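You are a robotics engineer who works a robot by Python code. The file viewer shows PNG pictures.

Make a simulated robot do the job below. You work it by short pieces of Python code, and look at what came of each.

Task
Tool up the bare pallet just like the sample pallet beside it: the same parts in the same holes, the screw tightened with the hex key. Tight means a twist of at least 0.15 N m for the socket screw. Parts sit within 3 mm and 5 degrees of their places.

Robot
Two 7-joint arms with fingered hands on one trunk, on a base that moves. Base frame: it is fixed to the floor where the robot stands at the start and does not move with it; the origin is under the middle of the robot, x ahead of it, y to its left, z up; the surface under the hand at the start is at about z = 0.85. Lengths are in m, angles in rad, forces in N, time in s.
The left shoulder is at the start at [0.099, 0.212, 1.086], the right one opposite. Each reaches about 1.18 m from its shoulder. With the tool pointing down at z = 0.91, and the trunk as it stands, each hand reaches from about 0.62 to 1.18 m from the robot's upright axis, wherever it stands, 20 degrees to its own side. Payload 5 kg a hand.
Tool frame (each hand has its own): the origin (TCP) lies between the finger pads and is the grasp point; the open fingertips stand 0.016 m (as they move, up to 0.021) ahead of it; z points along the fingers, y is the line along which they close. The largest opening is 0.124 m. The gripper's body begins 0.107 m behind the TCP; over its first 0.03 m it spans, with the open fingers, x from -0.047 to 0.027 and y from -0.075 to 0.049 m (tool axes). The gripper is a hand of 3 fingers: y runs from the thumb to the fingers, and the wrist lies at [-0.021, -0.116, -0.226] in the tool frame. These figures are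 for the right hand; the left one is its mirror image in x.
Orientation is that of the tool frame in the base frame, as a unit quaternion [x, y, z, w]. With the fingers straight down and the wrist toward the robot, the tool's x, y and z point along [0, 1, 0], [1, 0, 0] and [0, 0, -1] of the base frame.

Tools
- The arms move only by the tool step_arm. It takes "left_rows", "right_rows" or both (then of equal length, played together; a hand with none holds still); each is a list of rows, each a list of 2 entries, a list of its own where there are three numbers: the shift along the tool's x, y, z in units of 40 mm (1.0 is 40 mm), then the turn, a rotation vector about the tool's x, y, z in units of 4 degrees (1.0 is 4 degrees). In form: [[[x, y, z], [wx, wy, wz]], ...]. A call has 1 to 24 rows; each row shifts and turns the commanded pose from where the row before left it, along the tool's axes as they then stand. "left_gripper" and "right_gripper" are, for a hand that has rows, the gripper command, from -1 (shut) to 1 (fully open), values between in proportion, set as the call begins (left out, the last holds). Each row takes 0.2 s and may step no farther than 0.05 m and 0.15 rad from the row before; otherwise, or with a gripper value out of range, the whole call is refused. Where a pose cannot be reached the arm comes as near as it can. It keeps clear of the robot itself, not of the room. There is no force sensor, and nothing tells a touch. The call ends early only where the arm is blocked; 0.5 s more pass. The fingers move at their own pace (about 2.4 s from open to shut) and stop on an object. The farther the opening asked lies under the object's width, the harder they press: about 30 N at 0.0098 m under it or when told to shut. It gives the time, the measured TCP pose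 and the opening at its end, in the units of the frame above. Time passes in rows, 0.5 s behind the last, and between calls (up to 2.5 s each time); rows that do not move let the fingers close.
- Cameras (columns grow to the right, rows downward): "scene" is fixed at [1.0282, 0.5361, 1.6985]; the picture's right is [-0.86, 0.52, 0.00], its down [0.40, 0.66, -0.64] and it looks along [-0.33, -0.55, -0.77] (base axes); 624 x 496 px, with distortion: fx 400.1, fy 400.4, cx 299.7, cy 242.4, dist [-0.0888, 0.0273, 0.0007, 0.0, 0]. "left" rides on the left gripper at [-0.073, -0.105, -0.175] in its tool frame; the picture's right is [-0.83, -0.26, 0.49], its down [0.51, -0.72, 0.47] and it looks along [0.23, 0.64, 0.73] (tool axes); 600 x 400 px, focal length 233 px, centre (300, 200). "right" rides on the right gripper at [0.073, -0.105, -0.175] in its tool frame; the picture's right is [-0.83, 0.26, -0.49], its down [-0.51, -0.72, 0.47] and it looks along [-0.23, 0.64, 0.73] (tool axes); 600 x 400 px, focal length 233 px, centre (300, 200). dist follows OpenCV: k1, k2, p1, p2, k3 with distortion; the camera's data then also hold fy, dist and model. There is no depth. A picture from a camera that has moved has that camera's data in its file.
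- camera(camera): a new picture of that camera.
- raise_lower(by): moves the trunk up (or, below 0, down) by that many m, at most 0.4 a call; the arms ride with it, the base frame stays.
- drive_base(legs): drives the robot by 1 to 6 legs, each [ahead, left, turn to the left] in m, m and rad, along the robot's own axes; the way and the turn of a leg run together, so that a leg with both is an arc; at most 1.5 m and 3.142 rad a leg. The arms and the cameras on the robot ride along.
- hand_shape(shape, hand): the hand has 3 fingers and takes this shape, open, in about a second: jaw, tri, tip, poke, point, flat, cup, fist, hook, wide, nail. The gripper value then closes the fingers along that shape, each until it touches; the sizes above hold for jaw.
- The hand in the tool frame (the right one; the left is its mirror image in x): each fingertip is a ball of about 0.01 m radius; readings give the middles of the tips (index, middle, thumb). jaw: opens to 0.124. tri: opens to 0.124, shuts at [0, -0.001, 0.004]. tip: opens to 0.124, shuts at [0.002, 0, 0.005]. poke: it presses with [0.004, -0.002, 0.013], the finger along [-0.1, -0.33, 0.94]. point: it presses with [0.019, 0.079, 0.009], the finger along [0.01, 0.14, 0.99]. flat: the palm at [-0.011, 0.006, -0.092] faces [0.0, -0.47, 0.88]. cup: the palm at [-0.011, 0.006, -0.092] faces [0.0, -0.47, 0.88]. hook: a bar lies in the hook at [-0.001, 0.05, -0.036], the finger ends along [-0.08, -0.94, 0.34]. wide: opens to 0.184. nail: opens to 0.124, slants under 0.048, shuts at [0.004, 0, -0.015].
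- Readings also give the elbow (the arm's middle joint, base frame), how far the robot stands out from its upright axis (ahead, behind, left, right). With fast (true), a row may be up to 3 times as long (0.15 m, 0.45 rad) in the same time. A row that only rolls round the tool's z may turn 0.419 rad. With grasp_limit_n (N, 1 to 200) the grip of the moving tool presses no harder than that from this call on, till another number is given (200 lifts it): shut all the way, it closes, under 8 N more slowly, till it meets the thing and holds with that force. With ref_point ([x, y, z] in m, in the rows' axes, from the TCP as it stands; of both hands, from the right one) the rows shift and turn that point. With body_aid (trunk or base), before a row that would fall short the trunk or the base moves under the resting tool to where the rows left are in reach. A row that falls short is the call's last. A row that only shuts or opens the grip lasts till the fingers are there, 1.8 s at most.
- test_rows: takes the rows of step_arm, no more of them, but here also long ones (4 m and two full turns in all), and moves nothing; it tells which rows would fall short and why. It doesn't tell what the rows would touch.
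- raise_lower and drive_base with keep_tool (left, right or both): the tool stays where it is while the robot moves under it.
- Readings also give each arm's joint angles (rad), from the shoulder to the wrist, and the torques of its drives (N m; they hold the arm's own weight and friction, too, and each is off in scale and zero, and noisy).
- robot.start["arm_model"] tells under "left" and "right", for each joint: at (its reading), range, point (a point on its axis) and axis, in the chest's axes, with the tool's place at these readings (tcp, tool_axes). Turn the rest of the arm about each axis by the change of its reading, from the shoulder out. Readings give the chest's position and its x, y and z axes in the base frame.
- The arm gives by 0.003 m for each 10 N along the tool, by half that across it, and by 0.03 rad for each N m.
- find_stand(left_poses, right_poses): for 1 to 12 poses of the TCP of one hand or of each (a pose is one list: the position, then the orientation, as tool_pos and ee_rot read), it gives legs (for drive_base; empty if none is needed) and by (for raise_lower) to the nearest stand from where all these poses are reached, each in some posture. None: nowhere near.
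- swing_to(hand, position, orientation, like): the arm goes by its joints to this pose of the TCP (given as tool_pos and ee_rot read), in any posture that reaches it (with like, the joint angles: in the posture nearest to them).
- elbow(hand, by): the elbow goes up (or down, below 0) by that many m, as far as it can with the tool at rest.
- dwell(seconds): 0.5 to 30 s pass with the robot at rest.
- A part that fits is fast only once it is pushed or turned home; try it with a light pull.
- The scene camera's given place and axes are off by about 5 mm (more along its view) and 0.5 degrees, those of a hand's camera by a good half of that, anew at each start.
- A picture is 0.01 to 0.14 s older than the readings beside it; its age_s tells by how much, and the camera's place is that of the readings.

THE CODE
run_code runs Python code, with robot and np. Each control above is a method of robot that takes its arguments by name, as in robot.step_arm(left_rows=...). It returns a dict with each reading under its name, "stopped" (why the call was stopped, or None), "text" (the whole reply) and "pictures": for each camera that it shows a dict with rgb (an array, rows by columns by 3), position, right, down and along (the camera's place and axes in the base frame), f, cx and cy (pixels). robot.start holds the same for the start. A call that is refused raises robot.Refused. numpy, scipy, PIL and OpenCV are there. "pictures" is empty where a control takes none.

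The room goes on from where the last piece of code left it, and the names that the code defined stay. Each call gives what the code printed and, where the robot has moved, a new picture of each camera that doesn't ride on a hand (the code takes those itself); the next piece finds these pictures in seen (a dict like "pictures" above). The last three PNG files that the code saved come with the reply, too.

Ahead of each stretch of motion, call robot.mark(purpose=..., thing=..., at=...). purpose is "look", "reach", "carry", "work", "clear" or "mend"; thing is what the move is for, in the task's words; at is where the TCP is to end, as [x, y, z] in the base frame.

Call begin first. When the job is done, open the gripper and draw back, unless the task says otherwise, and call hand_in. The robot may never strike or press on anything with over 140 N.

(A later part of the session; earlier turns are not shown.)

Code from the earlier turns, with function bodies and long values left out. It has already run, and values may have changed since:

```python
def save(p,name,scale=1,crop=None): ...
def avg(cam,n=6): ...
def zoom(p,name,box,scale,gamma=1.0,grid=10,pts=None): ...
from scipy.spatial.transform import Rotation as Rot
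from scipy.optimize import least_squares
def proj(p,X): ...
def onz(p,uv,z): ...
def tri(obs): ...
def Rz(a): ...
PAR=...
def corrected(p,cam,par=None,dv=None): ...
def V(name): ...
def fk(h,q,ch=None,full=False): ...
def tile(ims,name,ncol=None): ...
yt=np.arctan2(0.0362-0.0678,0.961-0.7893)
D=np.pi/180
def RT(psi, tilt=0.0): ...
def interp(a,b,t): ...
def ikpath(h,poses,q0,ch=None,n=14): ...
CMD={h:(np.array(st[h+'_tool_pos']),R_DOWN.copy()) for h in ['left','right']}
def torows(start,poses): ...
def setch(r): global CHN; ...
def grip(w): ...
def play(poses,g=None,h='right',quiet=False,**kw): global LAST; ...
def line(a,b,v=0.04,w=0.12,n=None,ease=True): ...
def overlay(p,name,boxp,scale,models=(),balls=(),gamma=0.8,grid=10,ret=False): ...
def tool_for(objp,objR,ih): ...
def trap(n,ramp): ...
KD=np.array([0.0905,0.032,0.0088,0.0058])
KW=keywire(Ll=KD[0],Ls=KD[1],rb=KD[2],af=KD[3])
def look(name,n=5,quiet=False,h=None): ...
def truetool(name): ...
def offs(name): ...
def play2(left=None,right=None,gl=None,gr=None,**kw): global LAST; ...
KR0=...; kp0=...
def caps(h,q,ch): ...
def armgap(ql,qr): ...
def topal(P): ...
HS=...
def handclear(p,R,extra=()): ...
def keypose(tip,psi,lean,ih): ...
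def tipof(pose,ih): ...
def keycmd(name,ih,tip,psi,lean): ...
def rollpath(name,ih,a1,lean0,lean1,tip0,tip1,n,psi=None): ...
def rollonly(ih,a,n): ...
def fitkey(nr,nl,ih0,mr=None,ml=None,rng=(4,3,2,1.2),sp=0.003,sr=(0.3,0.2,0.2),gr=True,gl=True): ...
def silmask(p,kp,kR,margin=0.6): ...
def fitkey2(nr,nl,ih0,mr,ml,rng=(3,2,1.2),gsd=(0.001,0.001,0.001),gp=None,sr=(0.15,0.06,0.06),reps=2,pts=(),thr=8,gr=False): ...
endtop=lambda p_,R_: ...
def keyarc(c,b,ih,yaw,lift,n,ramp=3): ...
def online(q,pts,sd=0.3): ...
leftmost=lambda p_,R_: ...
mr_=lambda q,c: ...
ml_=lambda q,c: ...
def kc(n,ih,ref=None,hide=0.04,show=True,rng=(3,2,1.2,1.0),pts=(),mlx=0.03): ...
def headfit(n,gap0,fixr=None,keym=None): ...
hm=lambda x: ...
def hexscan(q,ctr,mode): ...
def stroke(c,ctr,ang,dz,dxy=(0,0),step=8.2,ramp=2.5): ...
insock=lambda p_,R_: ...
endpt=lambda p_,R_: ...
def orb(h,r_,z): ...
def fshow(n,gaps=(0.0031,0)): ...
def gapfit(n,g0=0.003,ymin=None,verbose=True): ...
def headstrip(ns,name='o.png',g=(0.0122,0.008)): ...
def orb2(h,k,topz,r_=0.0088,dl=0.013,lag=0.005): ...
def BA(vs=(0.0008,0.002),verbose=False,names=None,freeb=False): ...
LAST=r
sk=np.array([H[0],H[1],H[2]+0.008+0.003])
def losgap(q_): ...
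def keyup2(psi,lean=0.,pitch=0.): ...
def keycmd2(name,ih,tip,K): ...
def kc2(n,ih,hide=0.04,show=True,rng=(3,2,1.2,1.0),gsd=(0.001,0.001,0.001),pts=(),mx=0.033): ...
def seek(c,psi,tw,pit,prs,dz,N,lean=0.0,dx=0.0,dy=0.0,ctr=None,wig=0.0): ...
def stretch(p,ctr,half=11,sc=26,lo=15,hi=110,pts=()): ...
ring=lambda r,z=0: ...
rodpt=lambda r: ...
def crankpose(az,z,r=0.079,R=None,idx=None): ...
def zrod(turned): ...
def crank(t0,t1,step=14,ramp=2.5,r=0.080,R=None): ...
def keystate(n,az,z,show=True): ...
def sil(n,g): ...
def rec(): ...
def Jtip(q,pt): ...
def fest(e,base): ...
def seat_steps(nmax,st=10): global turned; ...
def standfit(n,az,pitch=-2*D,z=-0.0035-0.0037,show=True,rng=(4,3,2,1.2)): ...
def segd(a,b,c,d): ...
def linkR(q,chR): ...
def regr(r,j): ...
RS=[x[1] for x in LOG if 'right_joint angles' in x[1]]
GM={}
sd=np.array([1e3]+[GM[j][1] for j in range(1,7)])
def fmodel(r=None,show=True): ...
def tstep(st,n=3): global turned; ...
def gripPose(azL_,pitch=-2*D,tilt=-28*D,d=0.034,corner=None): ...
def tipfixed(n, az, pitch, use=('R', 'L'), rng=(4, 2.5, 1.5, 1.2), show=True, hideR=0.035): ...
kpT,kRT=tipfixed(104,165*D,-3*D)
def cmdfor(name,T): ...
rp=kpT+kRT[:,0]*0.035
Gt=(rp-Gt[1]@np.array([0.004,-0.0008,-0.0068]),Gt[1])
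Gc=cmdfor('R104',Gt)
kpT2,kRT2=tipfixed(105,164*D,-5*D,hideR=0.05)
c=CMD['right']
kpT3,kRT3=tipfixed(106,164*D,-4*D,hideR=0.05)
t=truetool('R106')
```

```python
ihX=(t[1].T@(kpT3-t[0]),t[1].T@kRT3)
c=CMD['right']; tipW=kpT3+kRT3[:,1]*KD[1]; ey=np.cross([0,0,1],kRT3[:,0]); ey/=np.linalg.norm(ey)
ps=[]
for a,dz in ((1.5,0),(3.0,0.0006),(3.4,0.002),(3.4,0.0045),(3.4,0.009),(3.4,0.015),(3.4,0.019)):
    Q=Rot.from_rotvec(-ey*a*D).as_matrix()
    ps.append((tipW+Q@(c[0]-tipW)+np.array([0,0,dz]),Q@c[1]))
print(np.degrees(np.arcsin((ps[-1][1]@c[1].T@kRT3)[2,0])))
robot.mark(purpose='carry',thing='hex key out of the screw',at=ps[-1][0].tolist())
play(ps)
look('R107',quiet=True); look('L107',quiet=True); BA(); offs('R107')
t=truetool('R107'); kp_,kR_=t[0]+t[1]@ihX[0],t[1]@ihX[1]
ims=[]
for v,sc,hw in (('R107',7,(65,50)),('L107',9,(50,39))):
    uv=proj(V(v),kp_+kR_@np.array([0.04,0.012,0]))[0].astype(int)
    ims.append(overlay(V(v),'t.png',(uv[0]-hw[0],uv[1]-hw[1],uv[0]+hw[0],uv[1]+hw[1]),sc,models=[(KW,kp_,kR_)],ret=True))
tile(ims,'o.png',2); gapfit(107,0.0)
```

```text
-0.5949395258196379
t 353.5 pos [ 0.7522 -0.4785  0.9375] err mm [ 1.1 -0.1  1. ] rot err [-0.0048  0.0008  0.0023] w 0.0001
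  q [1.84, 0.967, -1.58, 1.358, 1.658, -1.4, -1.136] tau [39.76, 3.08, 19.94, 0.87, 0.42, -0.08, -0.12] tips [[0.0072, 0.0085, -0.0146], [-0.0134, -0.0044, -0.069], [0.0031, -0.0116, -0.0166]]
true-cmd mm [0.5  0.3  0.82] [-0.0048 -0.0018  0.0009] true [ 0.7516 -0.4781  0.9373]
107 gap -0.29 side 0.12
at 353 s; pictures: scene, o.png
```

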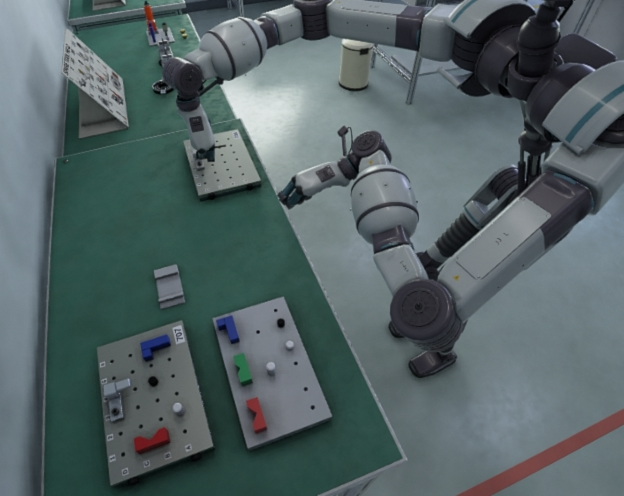

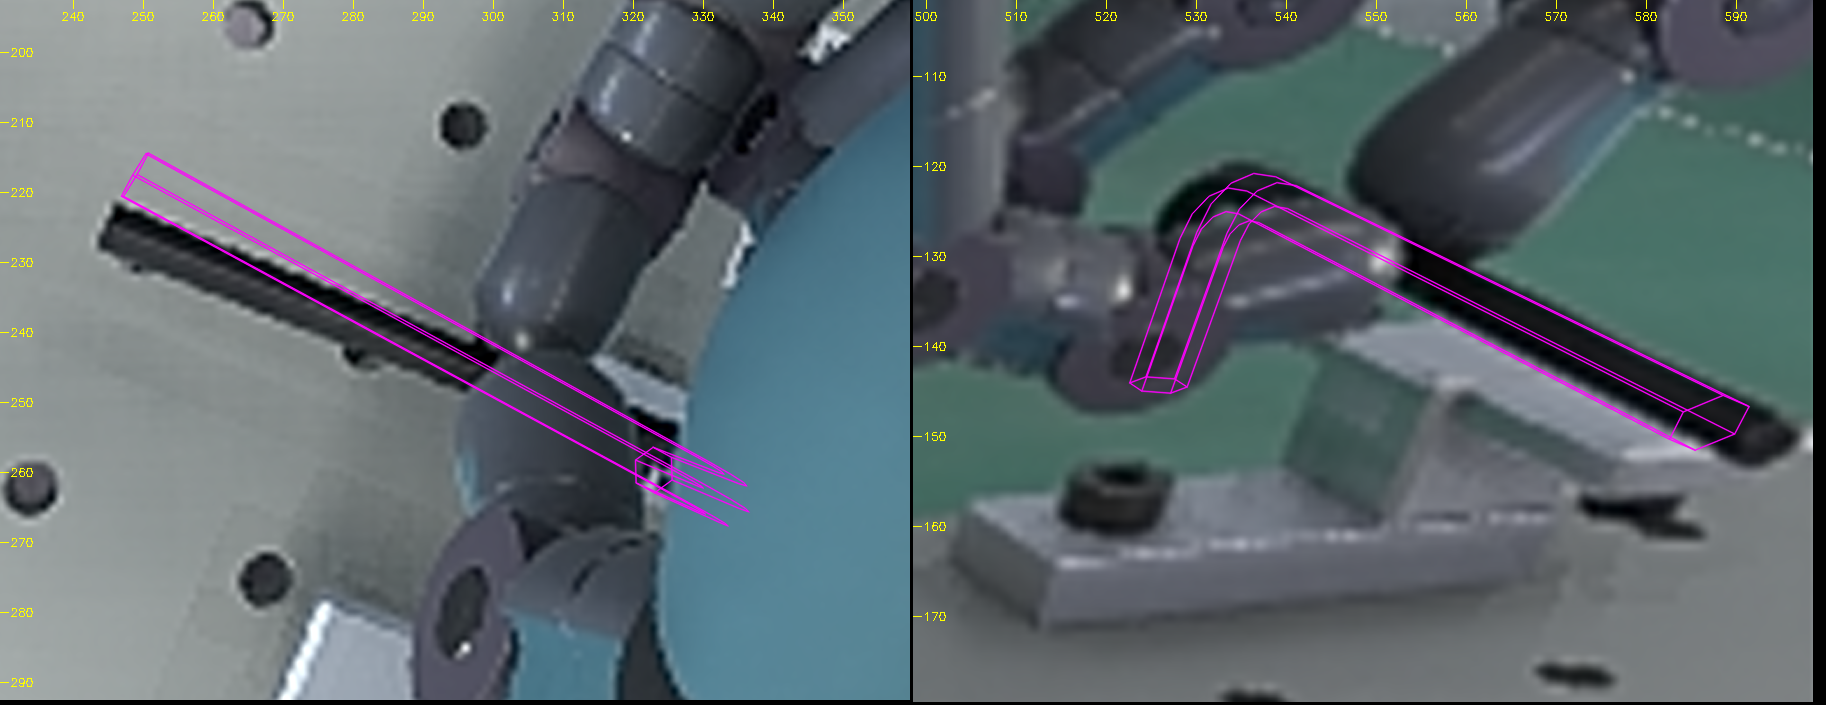

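```python
E,er=tri([(V('R107'),(244.9,224.9)),(V('L107'),(592.3,149.7))]); print(er)
Et=t[1].T@(E-t[0]); g_=np.array([0.004,-0.0012,-0.0079]); L_=(Et-g_); print(Et*1000,np.linalg.norm(L_)); d_=KD[0]-np.linalg.norm(L_); L_/=np.linalg.norm(L_)
S_=ihX[1][:,1]-L_*(ihX[1][:,1]@L_); S_/=np.linalg.norm(S_)
ihY=(g_-L_*d_,np.c_[L_,S_,np.cross(L_,S_)]); print(d_,ihY)
kp_,kR_=t[0]+t[1]@ihY[0],t[1]@ihY[1]
ims=[]
for v,sc,hw in (('R107',7,(65,50)),('L107',9,(50,39))):
    uv=proj(V(v),kp_+kR_@np.array([0.04,0.012,0]))[0].astype(int)
    ims.append(overlay(V(v),'t.png',(uv[0]-hw[0],uv[1]-hw[1],uv[0]+hw[0],uv[1]+hw[1]),sc,models=[(KW,kp_,kR_)],ret=True))
tile(ims,'o.png',2)
# lay-down pose: key rolled by 'el' below the horizontal
kpR=kp0+KR0@np.array([-0.008,0.005,0])
def layK(el): return Rot.from_rotvec(KR0[:,0]*el).as_matrix()@KR0
print(layK(30*D)[:,1])
for el in (25,30,35,40):
    K=layK(el*D)
    if K[2,1]>0: K=layK(-el*D)
    T=tool_for(kpR,K,ihY)
    low=(HS[:,:3]@T[1].T+T[0])[:,2]-HS[:,3]-0.8487
    print(el,T[0].round(3),'tilt %.0f'%np.degrees(np.arcsin(T[1][2,1])),(low*1000).round(0))
print(CMD['left'])
```

```text
[array([ 0.66, -0.25]), array([0.82, 0.13])]
[58.2805 -5.3295 -1.318 ] 0.05483380293518522
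0.035666197064814775 (array([-0.0313,  0.0015, -0.0122]), array([[ 0.9899, -0.0696, -0.1235],
       [-0.0753,  0.4797, -0.8742],
       [ 0.12  ,  0.8747,  0.4696]]))
[ 0.8591 -0.1192 -0.4977]
25 [ 1.007 -0.121  0.859] tilt 36 [-3. -6.  8. 34. 32. 64. 46. 52. 18.  6. 86. 68.]
30 [ 1.007 -0.121  0.859] tilt 31 [ 0. -3. 15. 32. 30. 62. 45. 50. 17.  7. 87. 83.]
35 [ 1.006 -0.121  0.858] tilt 26 [ 4.  1. 21. 31. 28. 60. 43. 49. 17.  8. 86. 98.]
40 [ 1.006 -0.121  0.858] tilt 21 [  7.   4.  26.  28.  26.  57.  41.  47.  16.   9.  85. 112.]
(array([ 0.6402, -0.1494,  0.9311]), array([[-0.0294,  0.9427,  0.3324],
       [ 0.9177,  0.1573, -0.3648],
       [-0.3961,  0.2943, -0.8697]]))
at 353 s; pictures: o.png
```

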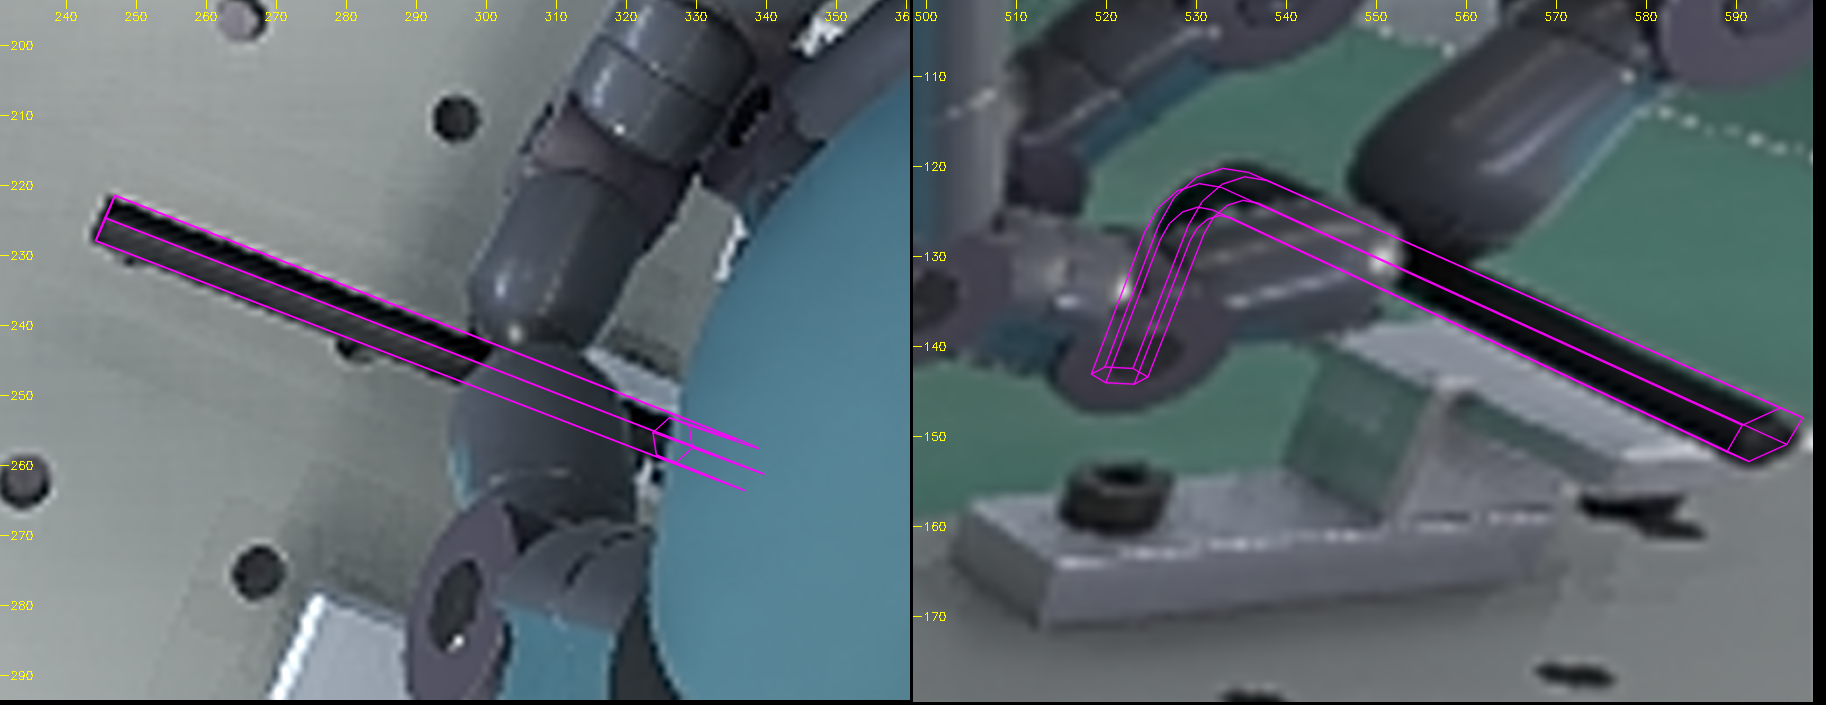

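```python
Ll=(np.array([0.63,0.52,1.02]),RT(25*D,18*D))
cl=CMD['left']; cr=CMD['right']
el0=31*D
K=layK(el0); K=K if K[2,1]<0 else layK(-el0)
# pose with the short arm's tip resting at its final place
tipR=kpR+KR0[:,1]*KD[1]+np.array([0,0,0.0003])
Tt=tool_for(tipR-K[:,1]*KD[1],K,ihY)
hovR=(Tt[0]+np.array([0,0,0.018]),Tt[1])
N=22
sl=trap(16,3); pl=[]
for s in list(sl)+[1.0]*(N-16):
    p,R=interp(cl,Ll,s); pl.append((p+np.array([0.02,0,0.03])*np.sin(np.pi*s),R))
pr=[]
sr=np.r_[np.zeros(3),trap(N-3,3.5)]
up=np.r_[0.003,0.009,0.017,np.full(N-3,0.025)]
for s,u in zip(sr,up):
    p,R=interp((cr[0]+np.array([0,0,u]),cr[1]),hovR,s); pr.append((p+np.array([0,0,0.03])*np.sin(np.pi*s),R))
rl=torows(cl,pl); rr=torows(cr,pr)
print(np.max([[np.linalg.norm(r[0]),np.linalg.norm(r[1])] for r in rl],0),np.max([[np.linalg.norm(r[0]),np.linalg.norm(r[1])] for r in rr],0))
ql=np.array(LAST['left_joint angles']); q0=np.array(LAST['right_joint angles'])
A=ikpath('left',pl,ql,CHN); B=ikpath('right',pr,q0,CHN)
for i in range(0,N,3): print(A[i][0].round(2),'%.4f'%A[i][1],B[i][0].round(2),'%.4f'%B[i][1],'%.3f'%armgap(A[i][0],B[i][0]),'keytip z %.3f'%tipof(pr[i],ihY)[2])
print(robot.test_rows(left_rows=rl,right_rows=rr)['text'][:600])
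for P,psi in (((0.972,0.291,0.90),yt),((0.9045,0.2204,0.90),yt),((0.937,0.091,0.9),yt)):
    C=ikpath('right',line(hovR,(np.array(P),RT(psi,0)),n=10),B[-1][0],CHN)[-1]; print(C[0].round(2),'%.4f'%C[1],armgap(A[-1][0],C[0]))
```

```text
[1.2914 0.6096] [0.7355 1.6119]
[ 1.4   0.32 -1.56  2.19 -0.02 -1.86  2.02] 0.0000 [ 1.84  0.97 -1.56  1.36  1.66 -1.41 -1.14] 0.0000 0.227 keytip z 0.917
[ 1.35  0.53 -1.44  2.4   0.02 -1.96  1.91] 0.0000 [ 1.84  0.97 -1.52  1.37  1.65 -1.44 -1.11] 0.0000 0.257 keytip z 0.940
[ 1.33  0.84 -1.31  2.51  0.14 -1.97  1.86] 0.0460 [ 1.79  0.96 -1.44  1.41  1.66 -1.3  -0.89] 0.0000 0.303 keytip z 0.947
[ 1.3   1.28 -1.23  2.51  0.27 -1.79  1.85] 0.1225 [ 1.72  0.94 -1.37  1.49  1.58 -1.06 -0.55] 0.0000 0.303 keytip z 0.951
[ 1.24  1.76 -1.23  2.51  0.3  -1.43  1.86] 0.1365 [ 1.65  0.9  -1.34  1.57  1.33 -0.82 -0.1 ] 0.0000 0.303 keytip z 0.945
[ 1.23  1.95 -1.29  2.51  0.27 -1.24  1.86] 0.1016 [ 1.53  0.81 -1.28  1.61  0.83 -0.7   0.51] 0.0000 0.303 keytip z 0.927
[ 1.24  1.95 -1.3   2.51  0.27 -1.24  1.86] 0.1015 [ 1.32  0.62 -1.1   1.58  0.25 -0.78  1.01] 0.0000 0.303 keytip z 0.899
[ 1.24  1.95 -1.3   2.51  0.27 -1.24  1.86] 0.1015 [ 1.23  0.49 -1.02  1.52 -0.   -0.83  1.19] 0.0000 0.303 keytip z 0.884
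left hand would fall short: row 6, 7, 8, 9, 10, 11, 12, 13, 14, 15, 16, 17, 18, 19, 20, 21, 22 (row 6: joint 4 at its end (1 is at the shoulder); short by 0.018 m and 0.017 rad; the last pose is in reach with the trunk moved by -0.35 m; with body_aid the robot looks for a place from which the rows are in reach)
left fingertips at the last pose, as now bent (base frame): [[0.645, 0.52, 1.039], [0.608, 0.522, 1.074], [0.615, 0.508, 1.031]]
right fingertips at the last pose, as now bent (base frame): [[1.012, -0.116, 0.909], [0.97, -0.136, 0.947], [0.993, -0.117, 0.9]]
[ 1.5  -0.24 -1.19  1.02  0.34 -1.4   1.1 ] 0.0000 0.22230563158139893
[ 1.4  -0.03 -1.18  1.41  0.33 -1.56  1.14] 0.0000 0.21589599318033226
[ 1.42  0.17 -1.14  1.46  0.42 -1.47  1.04] 0.0000 0.3033905369042488
at 353 s; pictures: scene
```

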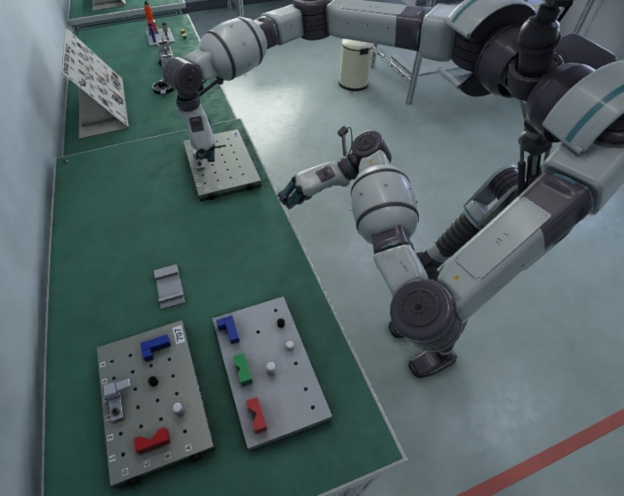

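```python
qf=np.array([1.42,1.62,-1.5,2.25,0.05,-1.5,1.95])
f0=fk('left',ql,CHN); dp=cl[0]-f0[0]; dR=cl[1]@f0[1].T
pl=[]
for s in trap(N,3):
    f=fk('left',ql+(qf-ql)*s,CHN); pl.append((f[0]+dp+np.array([0,0,0.05])*np.sin(np.pi*s/2),dR@f[1]))
print(np.array([p[0] for p in pl[::3]+[pl[-1]]]).round(3))
rl=torows(cl,pl)
print(np.max([[np.linalg.norm(r[0]),np.linalg.norm(r[1])] for r in rl],0))
A=ikpath('left',pl,ql,CHN)
for i in range(0,N,3): print(A[i][0].round(2),'%.4f'%A[i][1],'%.3f'%armgap(A[i][0],B[i][0]))
print(robot.test_rows(left_rows=rl,right_rows=rr)['text'][:300])
for P,psi in (((0.972,0.291,0.90),yt),((0.9045,0.2204,0.90),yt),((0.937,0.091,0.9),yt)):
    C=ikpath('right',line(hovR,(np.array(P),RT(psi,0)),n=10),B[-1][0],CHN)[-1]; print(C[0].round(2),'%.4f'%C[1],armgap(A[-1][0],C[0]))
print([np.round(np.r_[a,b,r],2).tolist() for a,b,r in caps('left',A[-1][0],CHN)])
print(robot.start['left_tool_pos'],robot.start['left_joint angles'])
```

```text
[[ 0.647 -0.142  0.93 ]
 [ 0.707 -0.056  0.918]
 [ 0.766  0.059  0.915]
 [ 0.805  0.182  0.923]
 [ 0.825  0.309  0.942]
 [ 0.825  0.436  0.97 ]
 [ 0.805  0.557  1.008]
 [ 0.786  0.622  1.032]
 [ 0.786  0.622  1.032]]
[1.0843 0.658 ]
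[ 1.4   0.31 -1.56  2.17 -0.03 -1.85  2.02] 0.0000 0.232
[ 1.33  0.48 -1.46  2.19 -0.05 -1.81  1.93] 0.0000 0.302
[ 1.28  0.67 -1.35  2.22 -0.04 -1.77  1.86] 0.0000 0.303
[ 1.23  0.88 -1.26  2.24 -0.01 -1.73  1.82] 0.0000 0.303
[ 1.19  1.09 -1.17  2.26  0.03 -1.68  1.8 ] 0.0000 0.303
[ 1.15  1.31 -1.11  2.28  0.08 -1.62  1.82] 0.0000 0.303
[ 1.12  1.54 -1.08  2.29  0.13 -1.55  1.86] 0.0000 0.303
[ 1.11  1.68 -1.08  2.29  0.16 -1.5   1.9 ] 0.0000 0.303
every row is in reach
left fingertips at the last pose, as now bent (base frame): [[0.797, 0.621, 1.054], [0.755, 0.607, 1.079], [0.775, 0.603, 1.038]]
right fingertips at the last pose, as now bent (base frame): [[1.012, -0.116, 0.909], [0.97, -0.136, 0.947], [0.993, -0.117, 0.9]]
[ 1.5  -0.24 -1.19  1.02  0.34 -1.4   1.1 ] 0.0000 0.11806538799010168
[ 1.4  -0.03 -1.18  1.41  0.33 -1.56  1.14] 0.0000 0.13217286587634625
[ 1.42  0.17 -1.14  1.46  0.42 -1.47  1.04] 0.0000 0.2548708538796524
[[0.75, 0.59, 1.03, 0.8, 0.64, 1.08, 0.02], [0.78, 0.62, 1.11, 0.68, 0.55, 1.12, 0.04], [0.73, 0.57, 1.06, 0.71, 0.55, 1.11, 0.02], [0.7, 0.44, 1.12, 0.65, 0.5, 1.14, 0.02], [0.61, 0.49, 1.16, 0.65, 0.53, 1.14, 0.06], [0.61, 0.49, 1.16, 0.43, 0.71, 1.26, 0.08], [0.43, 0.71, 1.26, 0.32, 0.79, 1.31, 0.06], [0.32, 0.79, 1.31, 0.22, 0.32, 1.28, 0.06]]
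[0.5779, 0.1616, 1.1381] [2.218, 0.84, -0.826, 2.26, 1.395, -2.011, 1.227]
at 353 s; pictures: scene
```

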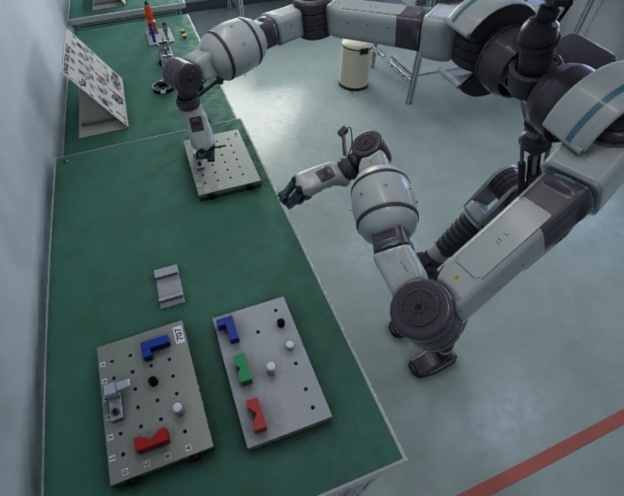

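```python
seenp=[]
for r in RS:
    p=np.array(r['left_tool_pos'])
    if not seenp or np.linalg.norm(p-seenp[-1])>0.05:
        seenp.append(p); print(r['time_s'],p,r['left_ee_rot'],r['left_joint angles'],r['left_elbow'],r['robot x, y, heading'])
for tgt in ((0.66,0.30,1.33),(0.66,0.42,1.30),(0.62,0.45,1.38)):
  for Rl in (RT(0,45*D),RT(10*D,60*D)):
    Ll=(np.array(tgt),Rl); pl=[]
    for s in trap(N,3):
        p,R=interp(cl,Ll,s); pl.append((p+np.array([0.07,-0.02,0.04])*np.sin(np.pi*s),R))
    A=ikpath('left',pl,ql,CHN)
    g=[]
    for P,psi in (((0.972,0.291,0.90),yt),((0.972,0.291,0.99),yt),((0.9045,0.2204,0.99),yt)):
        C=ikpath('right',line(hovR,(np.array(P),RT(psi,0)),n=10),B[-1][0],CHN)[-1]; g.append(round(float(armgap(A[-1][0],C[0])),3))
    print(tgt,A[-1][0].round(2),'%.4f'%max(a[1] for a in A),g,'%.3f'%min(armgap(a[0],b[0]) for a,b in zip(A,B)),np.round(caps('left',A[-1][0],CHN)[-1][0],2))
```

```text
14.2 [0.647  0.2836 1.3382] [0.708, 0.706, -0.001, 0.0] [1.951, 0.799, -0.812, 2.176, 1.316, -2.009, 1.147] [0.4805, 0.6589, 1.3004] [0.0729, 0.1206, -0.002]
117.8 [ 0.6405 -0.1499  0.9312] [0.651, 0.714, -0.022, 0.254] [1.428, 0.298, -1.592, 2.169, -0.012, -1.852, 2.051] [0.6293, 0.3394, 1.0404] [0.1143, 0.1264, -0.213]
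(0.66, 0.3, 1.33) [ 1.99  1.5  -1.03  2.51  0.68 -1.6   1.4 ] 0.1740 [0.196, 0.13, 0.141] 0.225 [0.38 0.77 1.3 ]
(0.66, 0.3, 1.33) [ 0.93  0.55 -0.14  2.51 -0.26 -1.89  0.44] 0.2142 [0.051, -0.001, 0.027] 0.224 [0.5  0.51 0.95]
(0.66, 0.42, 1.3) [ 1.79  2.08 -1.04  2.51  0.58 -0.95  1.41] 0.1833 [0.284, 0.242, 0.273] 0.226 [0.11 0.78 1.34]
(0.66, 0.42, 1.3) [ 1.56  2.12 -1.1   2.51 -0.03 -1.26  1.8 ] 0.2821 [0.284, 0.262, 0.262] 0.225 [0.11 0.78 1.39]
(0.62, 0.45, 1.38) [ 2.01  2.1  -0.89  2.51  1.05 -0.99  1.1 ] 0.1566 [0.284, 0.285, 0.302] 0.225 [0.09 0.78 1.3 ]
(0.62, 0.45, 1.38) [ 2.01  2.22 -1.06  2.51  0.46 -1.08  1.46] 0.2676 [0.284, 0.285, 0.302] 0.225 [0.04 0.77 1.29]
at 353 s; pictures: none, as the robot has not moved
```

```python
for tgt,Rl in (((0.70,0.34,1.33),RT(0,0)),((0.74,0.48,1.25),RT(15*D,0)),((0.72,0.55,1.15),RT(25*D,0)),((0.76,0.42,1.32),RT(10*D,5*D))):
    Ll=(np.array(tgt),Rl); pl=[]
    for s in trap(N,3):
        p,R=interp(cl,Ll,s); pl.append((p+np.array([0.11,-0.02,0.05])*np.sin(np.pi*s),R))
    A=ikpath('left',pl,ql,CHN)
    g=[]
    for P,psi in (((0.972,0.291,0.90),yt),((0.972,0.291,0.99),yt),((0.9045,0.2204,0.99),yt)):
        C=ikpath('right',line(hovR,(np.array(P),RT(psi,0)),n=10),B[-1][0],CHN)[-1]; g.append(round(float(armgap(A[-1][0],C[0])),3))
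    rl=torows(cl,pl)
    print(tgt,A[-1][0].round(2),'%.4f'%max(a[1] for a in A),g,'%.3f'%min(armgap(a[0],b[0]) for a,b in zip(A,B)),np.round(caps('left',A[-1][0],CHN)[-1][0],2),np.max([[np.linalg.norm(r[0]),np.linalg.norm(r[1])] for r in rl],0))
    print('   ',robot.test_rows(left_rows=rl,right_rows=rr)['text'][:200].split('\n')[0])
```

```text
(0.7, 0.34, 1.33) [ 2.26  1.3  -1.16  2.26  1.47 -1.79  1.1 ] 0.0000 [0.161, 0.087, 0.09] 0.227 [0.46 0.73 1.34] [1.0231 0.388 ]
    every row is in reach
(0.74, 0.48, 1.25) [ 1.96  1.55 -1.07  2.22  1.28 -1.67  1.05] 0.0000 [0.16, 0.121, 0.163] 0.228 [0.36 0.78 1.3 ] [1.0948 0.3989]
    every row is in reach
(0.72, 0.55, 1.15) [ 1.66  1.77 -1.07  2.29  1.15 -1.44  1.2 ] 0.0000 [0.195, 0.169, 0.178] 0.229 [0.26 0.8  1.32] [1.0834 0.4533]
    every row is in reach
(0.76, 0.42, 1.32) [ 2.15  1.39 -1.13  2.19  1.28 -1.75  1.05] 0.0000 [0.167, 0.098, 0.139] 0.228 [0.42 0.75 1.32] [1.1118 0.3528]
    every row is in reach
at 353 s; pictures: scene
```

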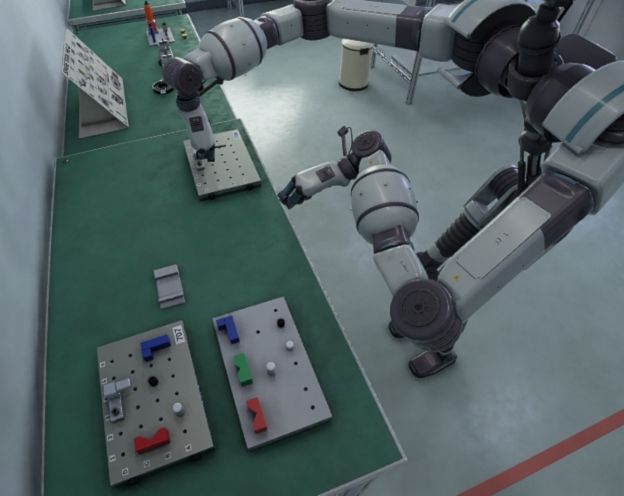

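```python
Ll=(np.array([0.74,0.48,1.25]),RT(15*D,0)); pl=[]
for s in trap(N,3):
    p,R=interp(cl,Ll,s); pl.append((p+np.array([0.11,-0.02,0.05])*np.sin(np.pi*s),R))
robot.mark(purpose='carry',thing='hex key back to its rest',at=Tt[0].tolist())
play2(left=pl,right=pr)
print(LAST['stopped'],LAST['right_fingertips'],LAST['right_grip_width'],LAST['right_joint angles'])
look('R108',quiet=True); BA(); offs('R108')
t=truetool('R108'); kp_,kR_=t[0]+t[1]@ihY[0],t[1]@ihY[1]
overlay(V('R108'),'o.png',(180,150,420,330),6,models=[(KW,kp_,kR_),(KW,kpR,KR0)])
save(V('R108'),'r.png',2)
```

```text
left t 358.3 pos [0.7418 0.4805 1.252 ] err mm [1.8 0.5 2. ] rot err [-0.0049 -0.0063 -0.008 ] w 0.0122
  q [1.785, 1.555, -0.899, 2.218, 1.283, -1.656, 1.049] tau [21.36, 7.31, 14.24, -4.3, -1.35, 0.58, 0.88] tips [[-0.0045, 0.0158, -0.0136], [0.0129, -0.0047, -0.0577], [-0.0022, -0.0172, -0.0159]]
right t 358.3 pos [ 1.0125 -0.1221  0.8917] err mm [ 1.2 -0.7 -1.7] rot err [-0.0015  0.001   0.0002] w 0.0001
  q [1.311, 0.527, -1.145, 1.522, 0.0, -0.826, 1.307] tau [42.08, 3.89, 19.17, 10.17, -1.12, 0.77, 0.05] tips [[0.0072, 0.0085, -0.0146], [-0.0134, -0.0044, -0.069], [0.0018, -0.0107, -0.0176]]
None [[0.0072, 0.0085, -0.0146], [-0.0134, -0.0044, -0.069], [0.0018, -0.0107, -0.0176]] 0.0001 [1.311, 0.527, -1.145, 1.522, 0.0, -0.826, 1.307]
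true-cmd mm [ 0.8   0.28 -1.38] [-0.0011  0.0008  0.0003] true [ 1.012  -0.1211  0.892 ]
at 358 s; pictures: scene, o.png, r.png
```

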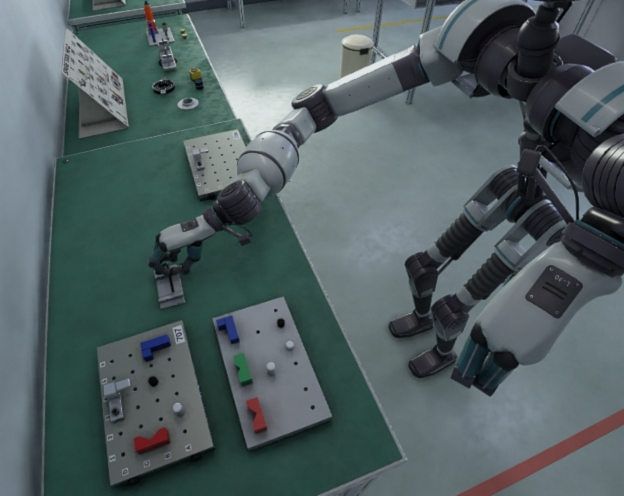

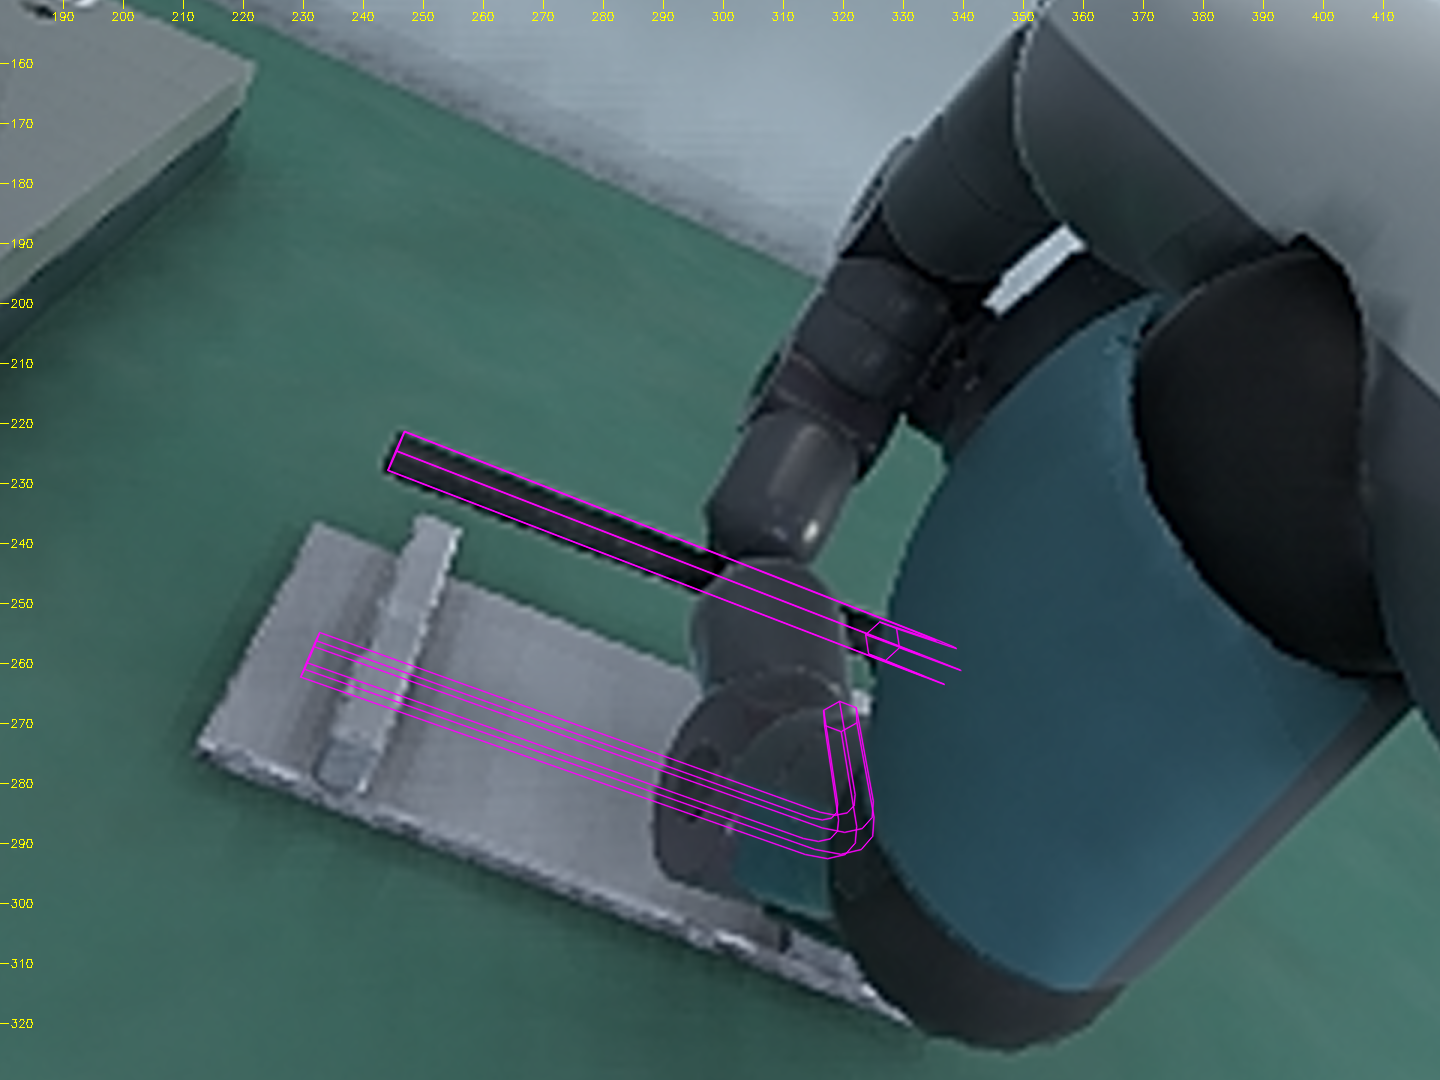

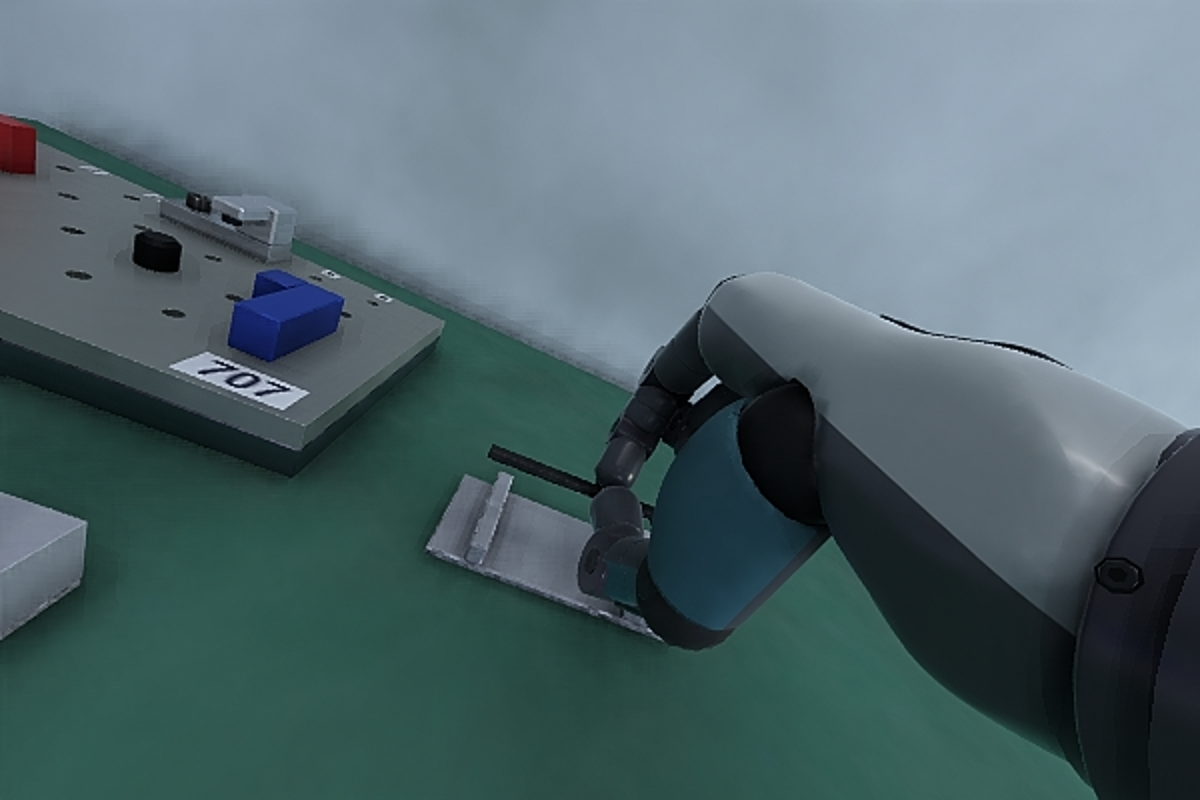

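```python
sgn=1 if layK(el0)[2,1]<0 else -1
t=truetool('R108'); c=CMD['right']; offp=t[0]-c[0]; offR=t[1]@c[1].T
def laypose(s,extra=0.0):
    K=layK(sgn*el0*(1-s)); g=tipR-K[:,1]*KD[1]+K[:,0]*d_
    R=Rot.from_rotvec(KR0[:,0]*sgn*17*D*s).as_matrix()@Tt[1]
    return (g-R@g_-offp*np.array([1,1,0.7])+np.array([0,0,-extra]),offR.T@R)
for s in (0,0.25,0.5,0.75,1):
    T=laypose(s,0.002*s); print(s,T[0].round(4),'tilt %.0f'%np.degrees(np.arcsin(T[1][2,1])),(((HS[:,:3]@T[1].T+T[0])[:,2]-HS[:,3]-0.8487)*1000).round(0))
```

```text
0 [ 1.0105 -0.1217  0.8763] tilt 30 [ 19.  16.  33.  50.  48.  80.  62.  68.  35.  25. 104. 104.]
0.25 [ 1.008  -0.1214  0.8716] tilt 26 [ 17.  14.  34.  44.  42.  73.  56.  62.  30.  22. 100. 112.]
0.5 [ 1.0061 -0.1211  0.8667] tilt 22 [ 16.  13.  35.  38.  35.  66.  50.  56.  25.  18.  94. 120.]
0.75 [ 1.0047 -0.1209  0.8617] tilt 18 [ 14.  11.  35.  31.  29.  59.  44.  49.  20.  14.  88. 126.]
1 [ 1.0038 -0.1208  0.8567] tilt 13 [ 12.   9.  34.  24.  22.  51.  37.  43.  14.  10.  81. 132.]
at 358 s; pictures: none, as the robot has not moved
```

```python
robot.mark(purpose='carry',thing='hex key onto its rest',at=laypose(1,0.002)[0].tolist())
play(line(CMD['right'],laypose(0.05),n=4),quiet=True)
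ps=[laypose(0.05+0.95*s,0.002*s) for s in trap(7,2.5)]
play(ps,g=grip(0.0037))
look('R109',quiet=True); BA(); offs('R109')
overlay(V('R109'),'o.png',(180,170,420,330),6,models=[(KW,kpR,KR0)])
S_=avg('scene',4); q=corrected(S_,'scene'); uv=proj(q,kpR+KR0@np.array([0.04,0.01,0]))[0].astype(int)
overlay(q,'s.png',(uv[0]-45,uv[1]-40,uv[0]+45,uv[1]+40),10,models=[(KW,kpR,KR0)])
```

```text
t 361.4 pos [ 1.0048 -0.1213  0.8607] err mm [ 1.  -0.5  4. ] rot err [-0.0061 -0.0036  0.0022] w 0.005
  q [1.428, 0.499, -1.227, 1.414, 0.415, -0.922, 1.114] tau [34.24, 4.97, 12.29, 5.01, 0.37, -0.75, -0.38] tips [[0.0064, 0.0118, -0.0158], [-0.0132, -0.0039, -0.0597], [0.0031, -0.012, -0.0171]]
true-cmd mm [ 0.72 -0.48  4.47] [-0.0051 -0.0031  0.0005] true [ 1.0045 -0.1212  0.8611]
at 361 s; pictures: scene, o.png, s.png
```

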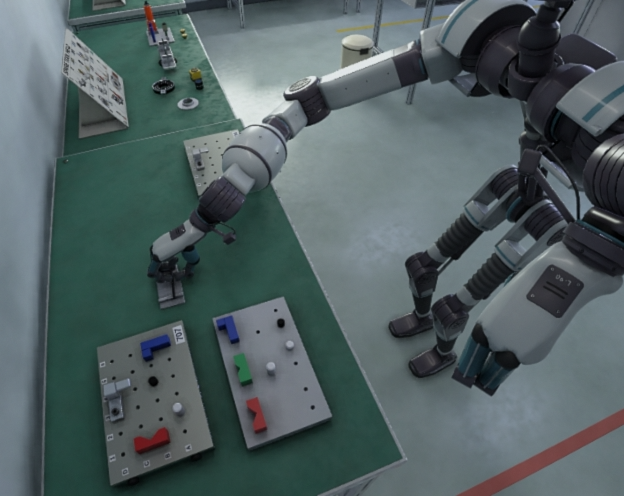

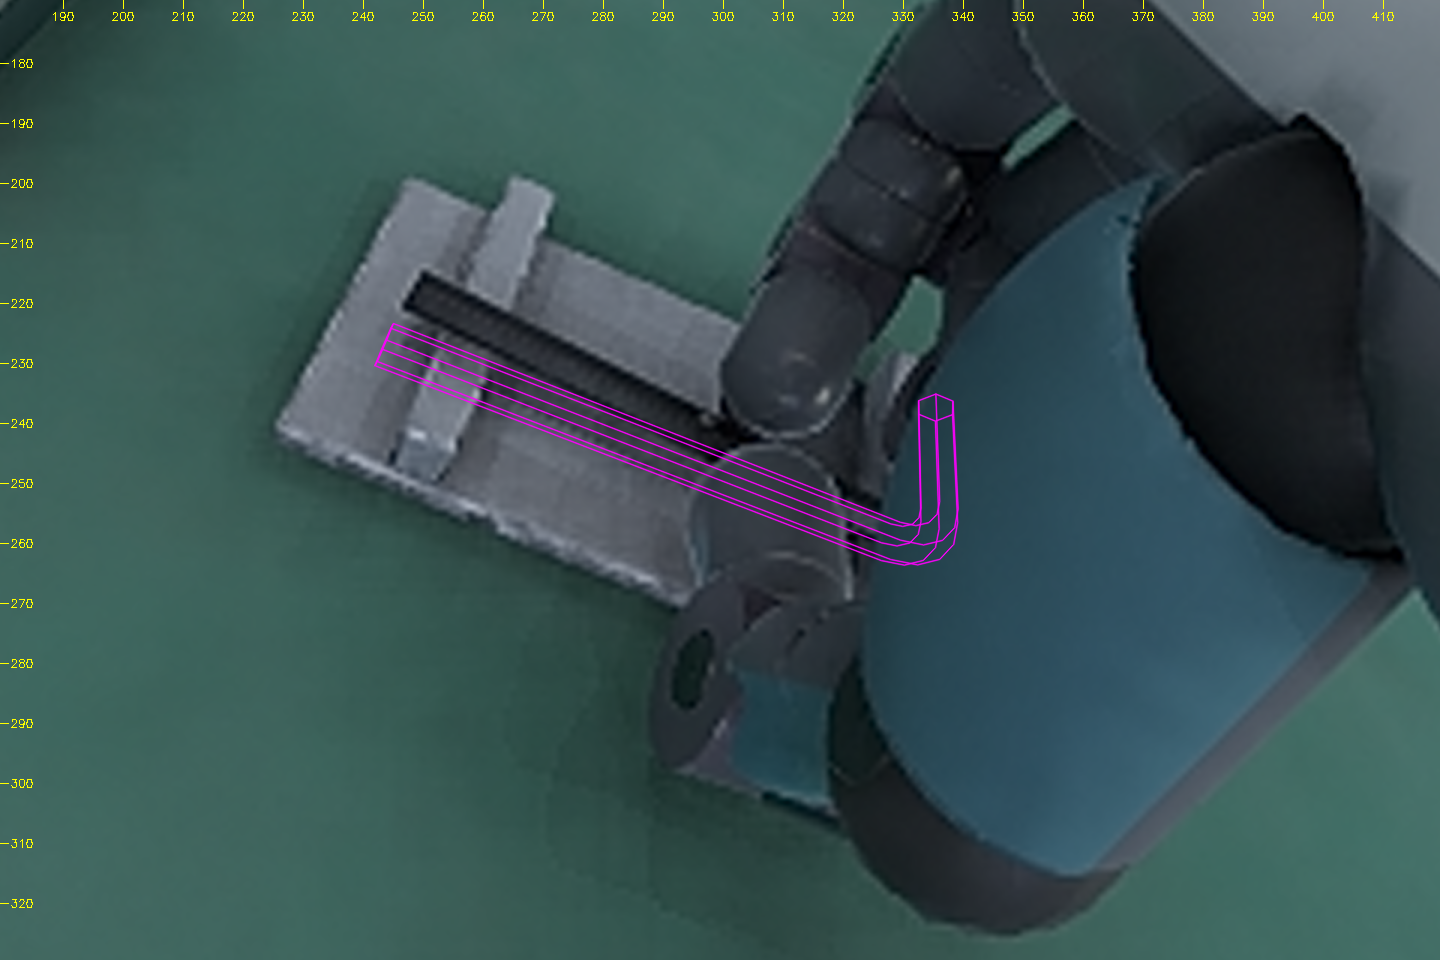

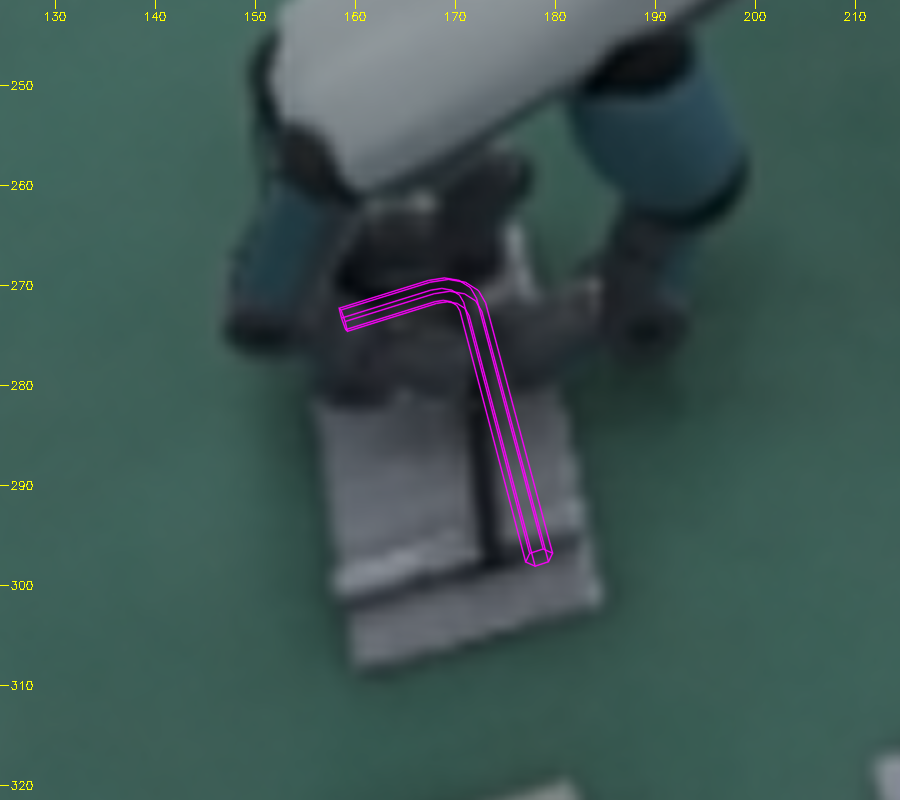

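```python
r=LAST; q=np.array(r['right_joint angles']); tau=np.array(r['right_joint torques'])
res=np.array([0]+[tau[j]-np.r_[regr(r,j),1,0]@GM[j][0] for j in range(1,7)]); print(res.round(2))
CHN={'p':np.array(r['chest position']),'R':np.array(r['chest axes']).T}
for name,pt in (('rod',g_),('thumb knuckle',np.array([-0.003,-0.04,-0.012])),('thumb -x',np.array([-0.02,-0.038,-0.014])),('thumb+x',np.array([0.015,-0.038,-0.014])),('index',np.array([0.006,0.03,-0.008])),('middle',np.array([-0.025,0.03,-0.026]))):
    B=Jtip(q,pt).T/sd[:,None]; F=np.linalg.lstsq(B,res/sd,rcond=None)[0]; print(name,F.round(1),'chi %.1f'%np.linalg.norm(B@F-res/sd))
t=truetool('R109')
for z in (0.8655,0.868,0.871):
    E=onz(V('R109'),(248.2,217.7),z); M=onz(V('R109'),(296,240.3),z)
    print(z,KR0.T@(np.ravel(E)-kpR)*1000,KR0.T@(np.ravel(M)-kpR)*1000,t[1].T@(np.ravel(M)-t[0])*1000)
print(tri([(V('R109'),(248.2,217.7)),(corrected(S_,'scene'),(173.7,297.3))]))
zoom(V('R109'),'o.png',(280,205,350,275),18,gamma=0.6)
```

```text
[ 0.    2.01 -7.12 -3.17  1.19 -1.73 -0.34]
rod [ -2.3  -0.5 -12.3] chi 0.9
thumb knuckle [ -4.   -0.7 -12.5] chi 2.4
thumb -x [ -4.5  -1.4 -12.4] chi 1.8
thumb+x [ -2.9   0.  -12.5] chi 5.8
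index [ -1.3  -0.5 -12. ] chi 2.2
middle [ -1.6  -1.2 -12. ] chi 8.6
0.8655 [89.7612 11.9746 -0.1276] [42.2694  7.7177 -0.2068] [11.1527  4.9128 -1.8011]
0.868 [89.8462  9.5176 -2.634 ] [43.1397  5.3311 -2.7118] [12.2371  3.118  -4.6874]
0.871 [89.9483  6.5692 -5.6415] [44.1841  2.4672 -5.7178] [13.5383  0.9642 -8.151 ]
(array([ 1.0196, -0.0653,  0.8683]), [array([ 0.92, -0.44]), array([0.28, 0.23])])
at 361 s; pictures: o.png
```

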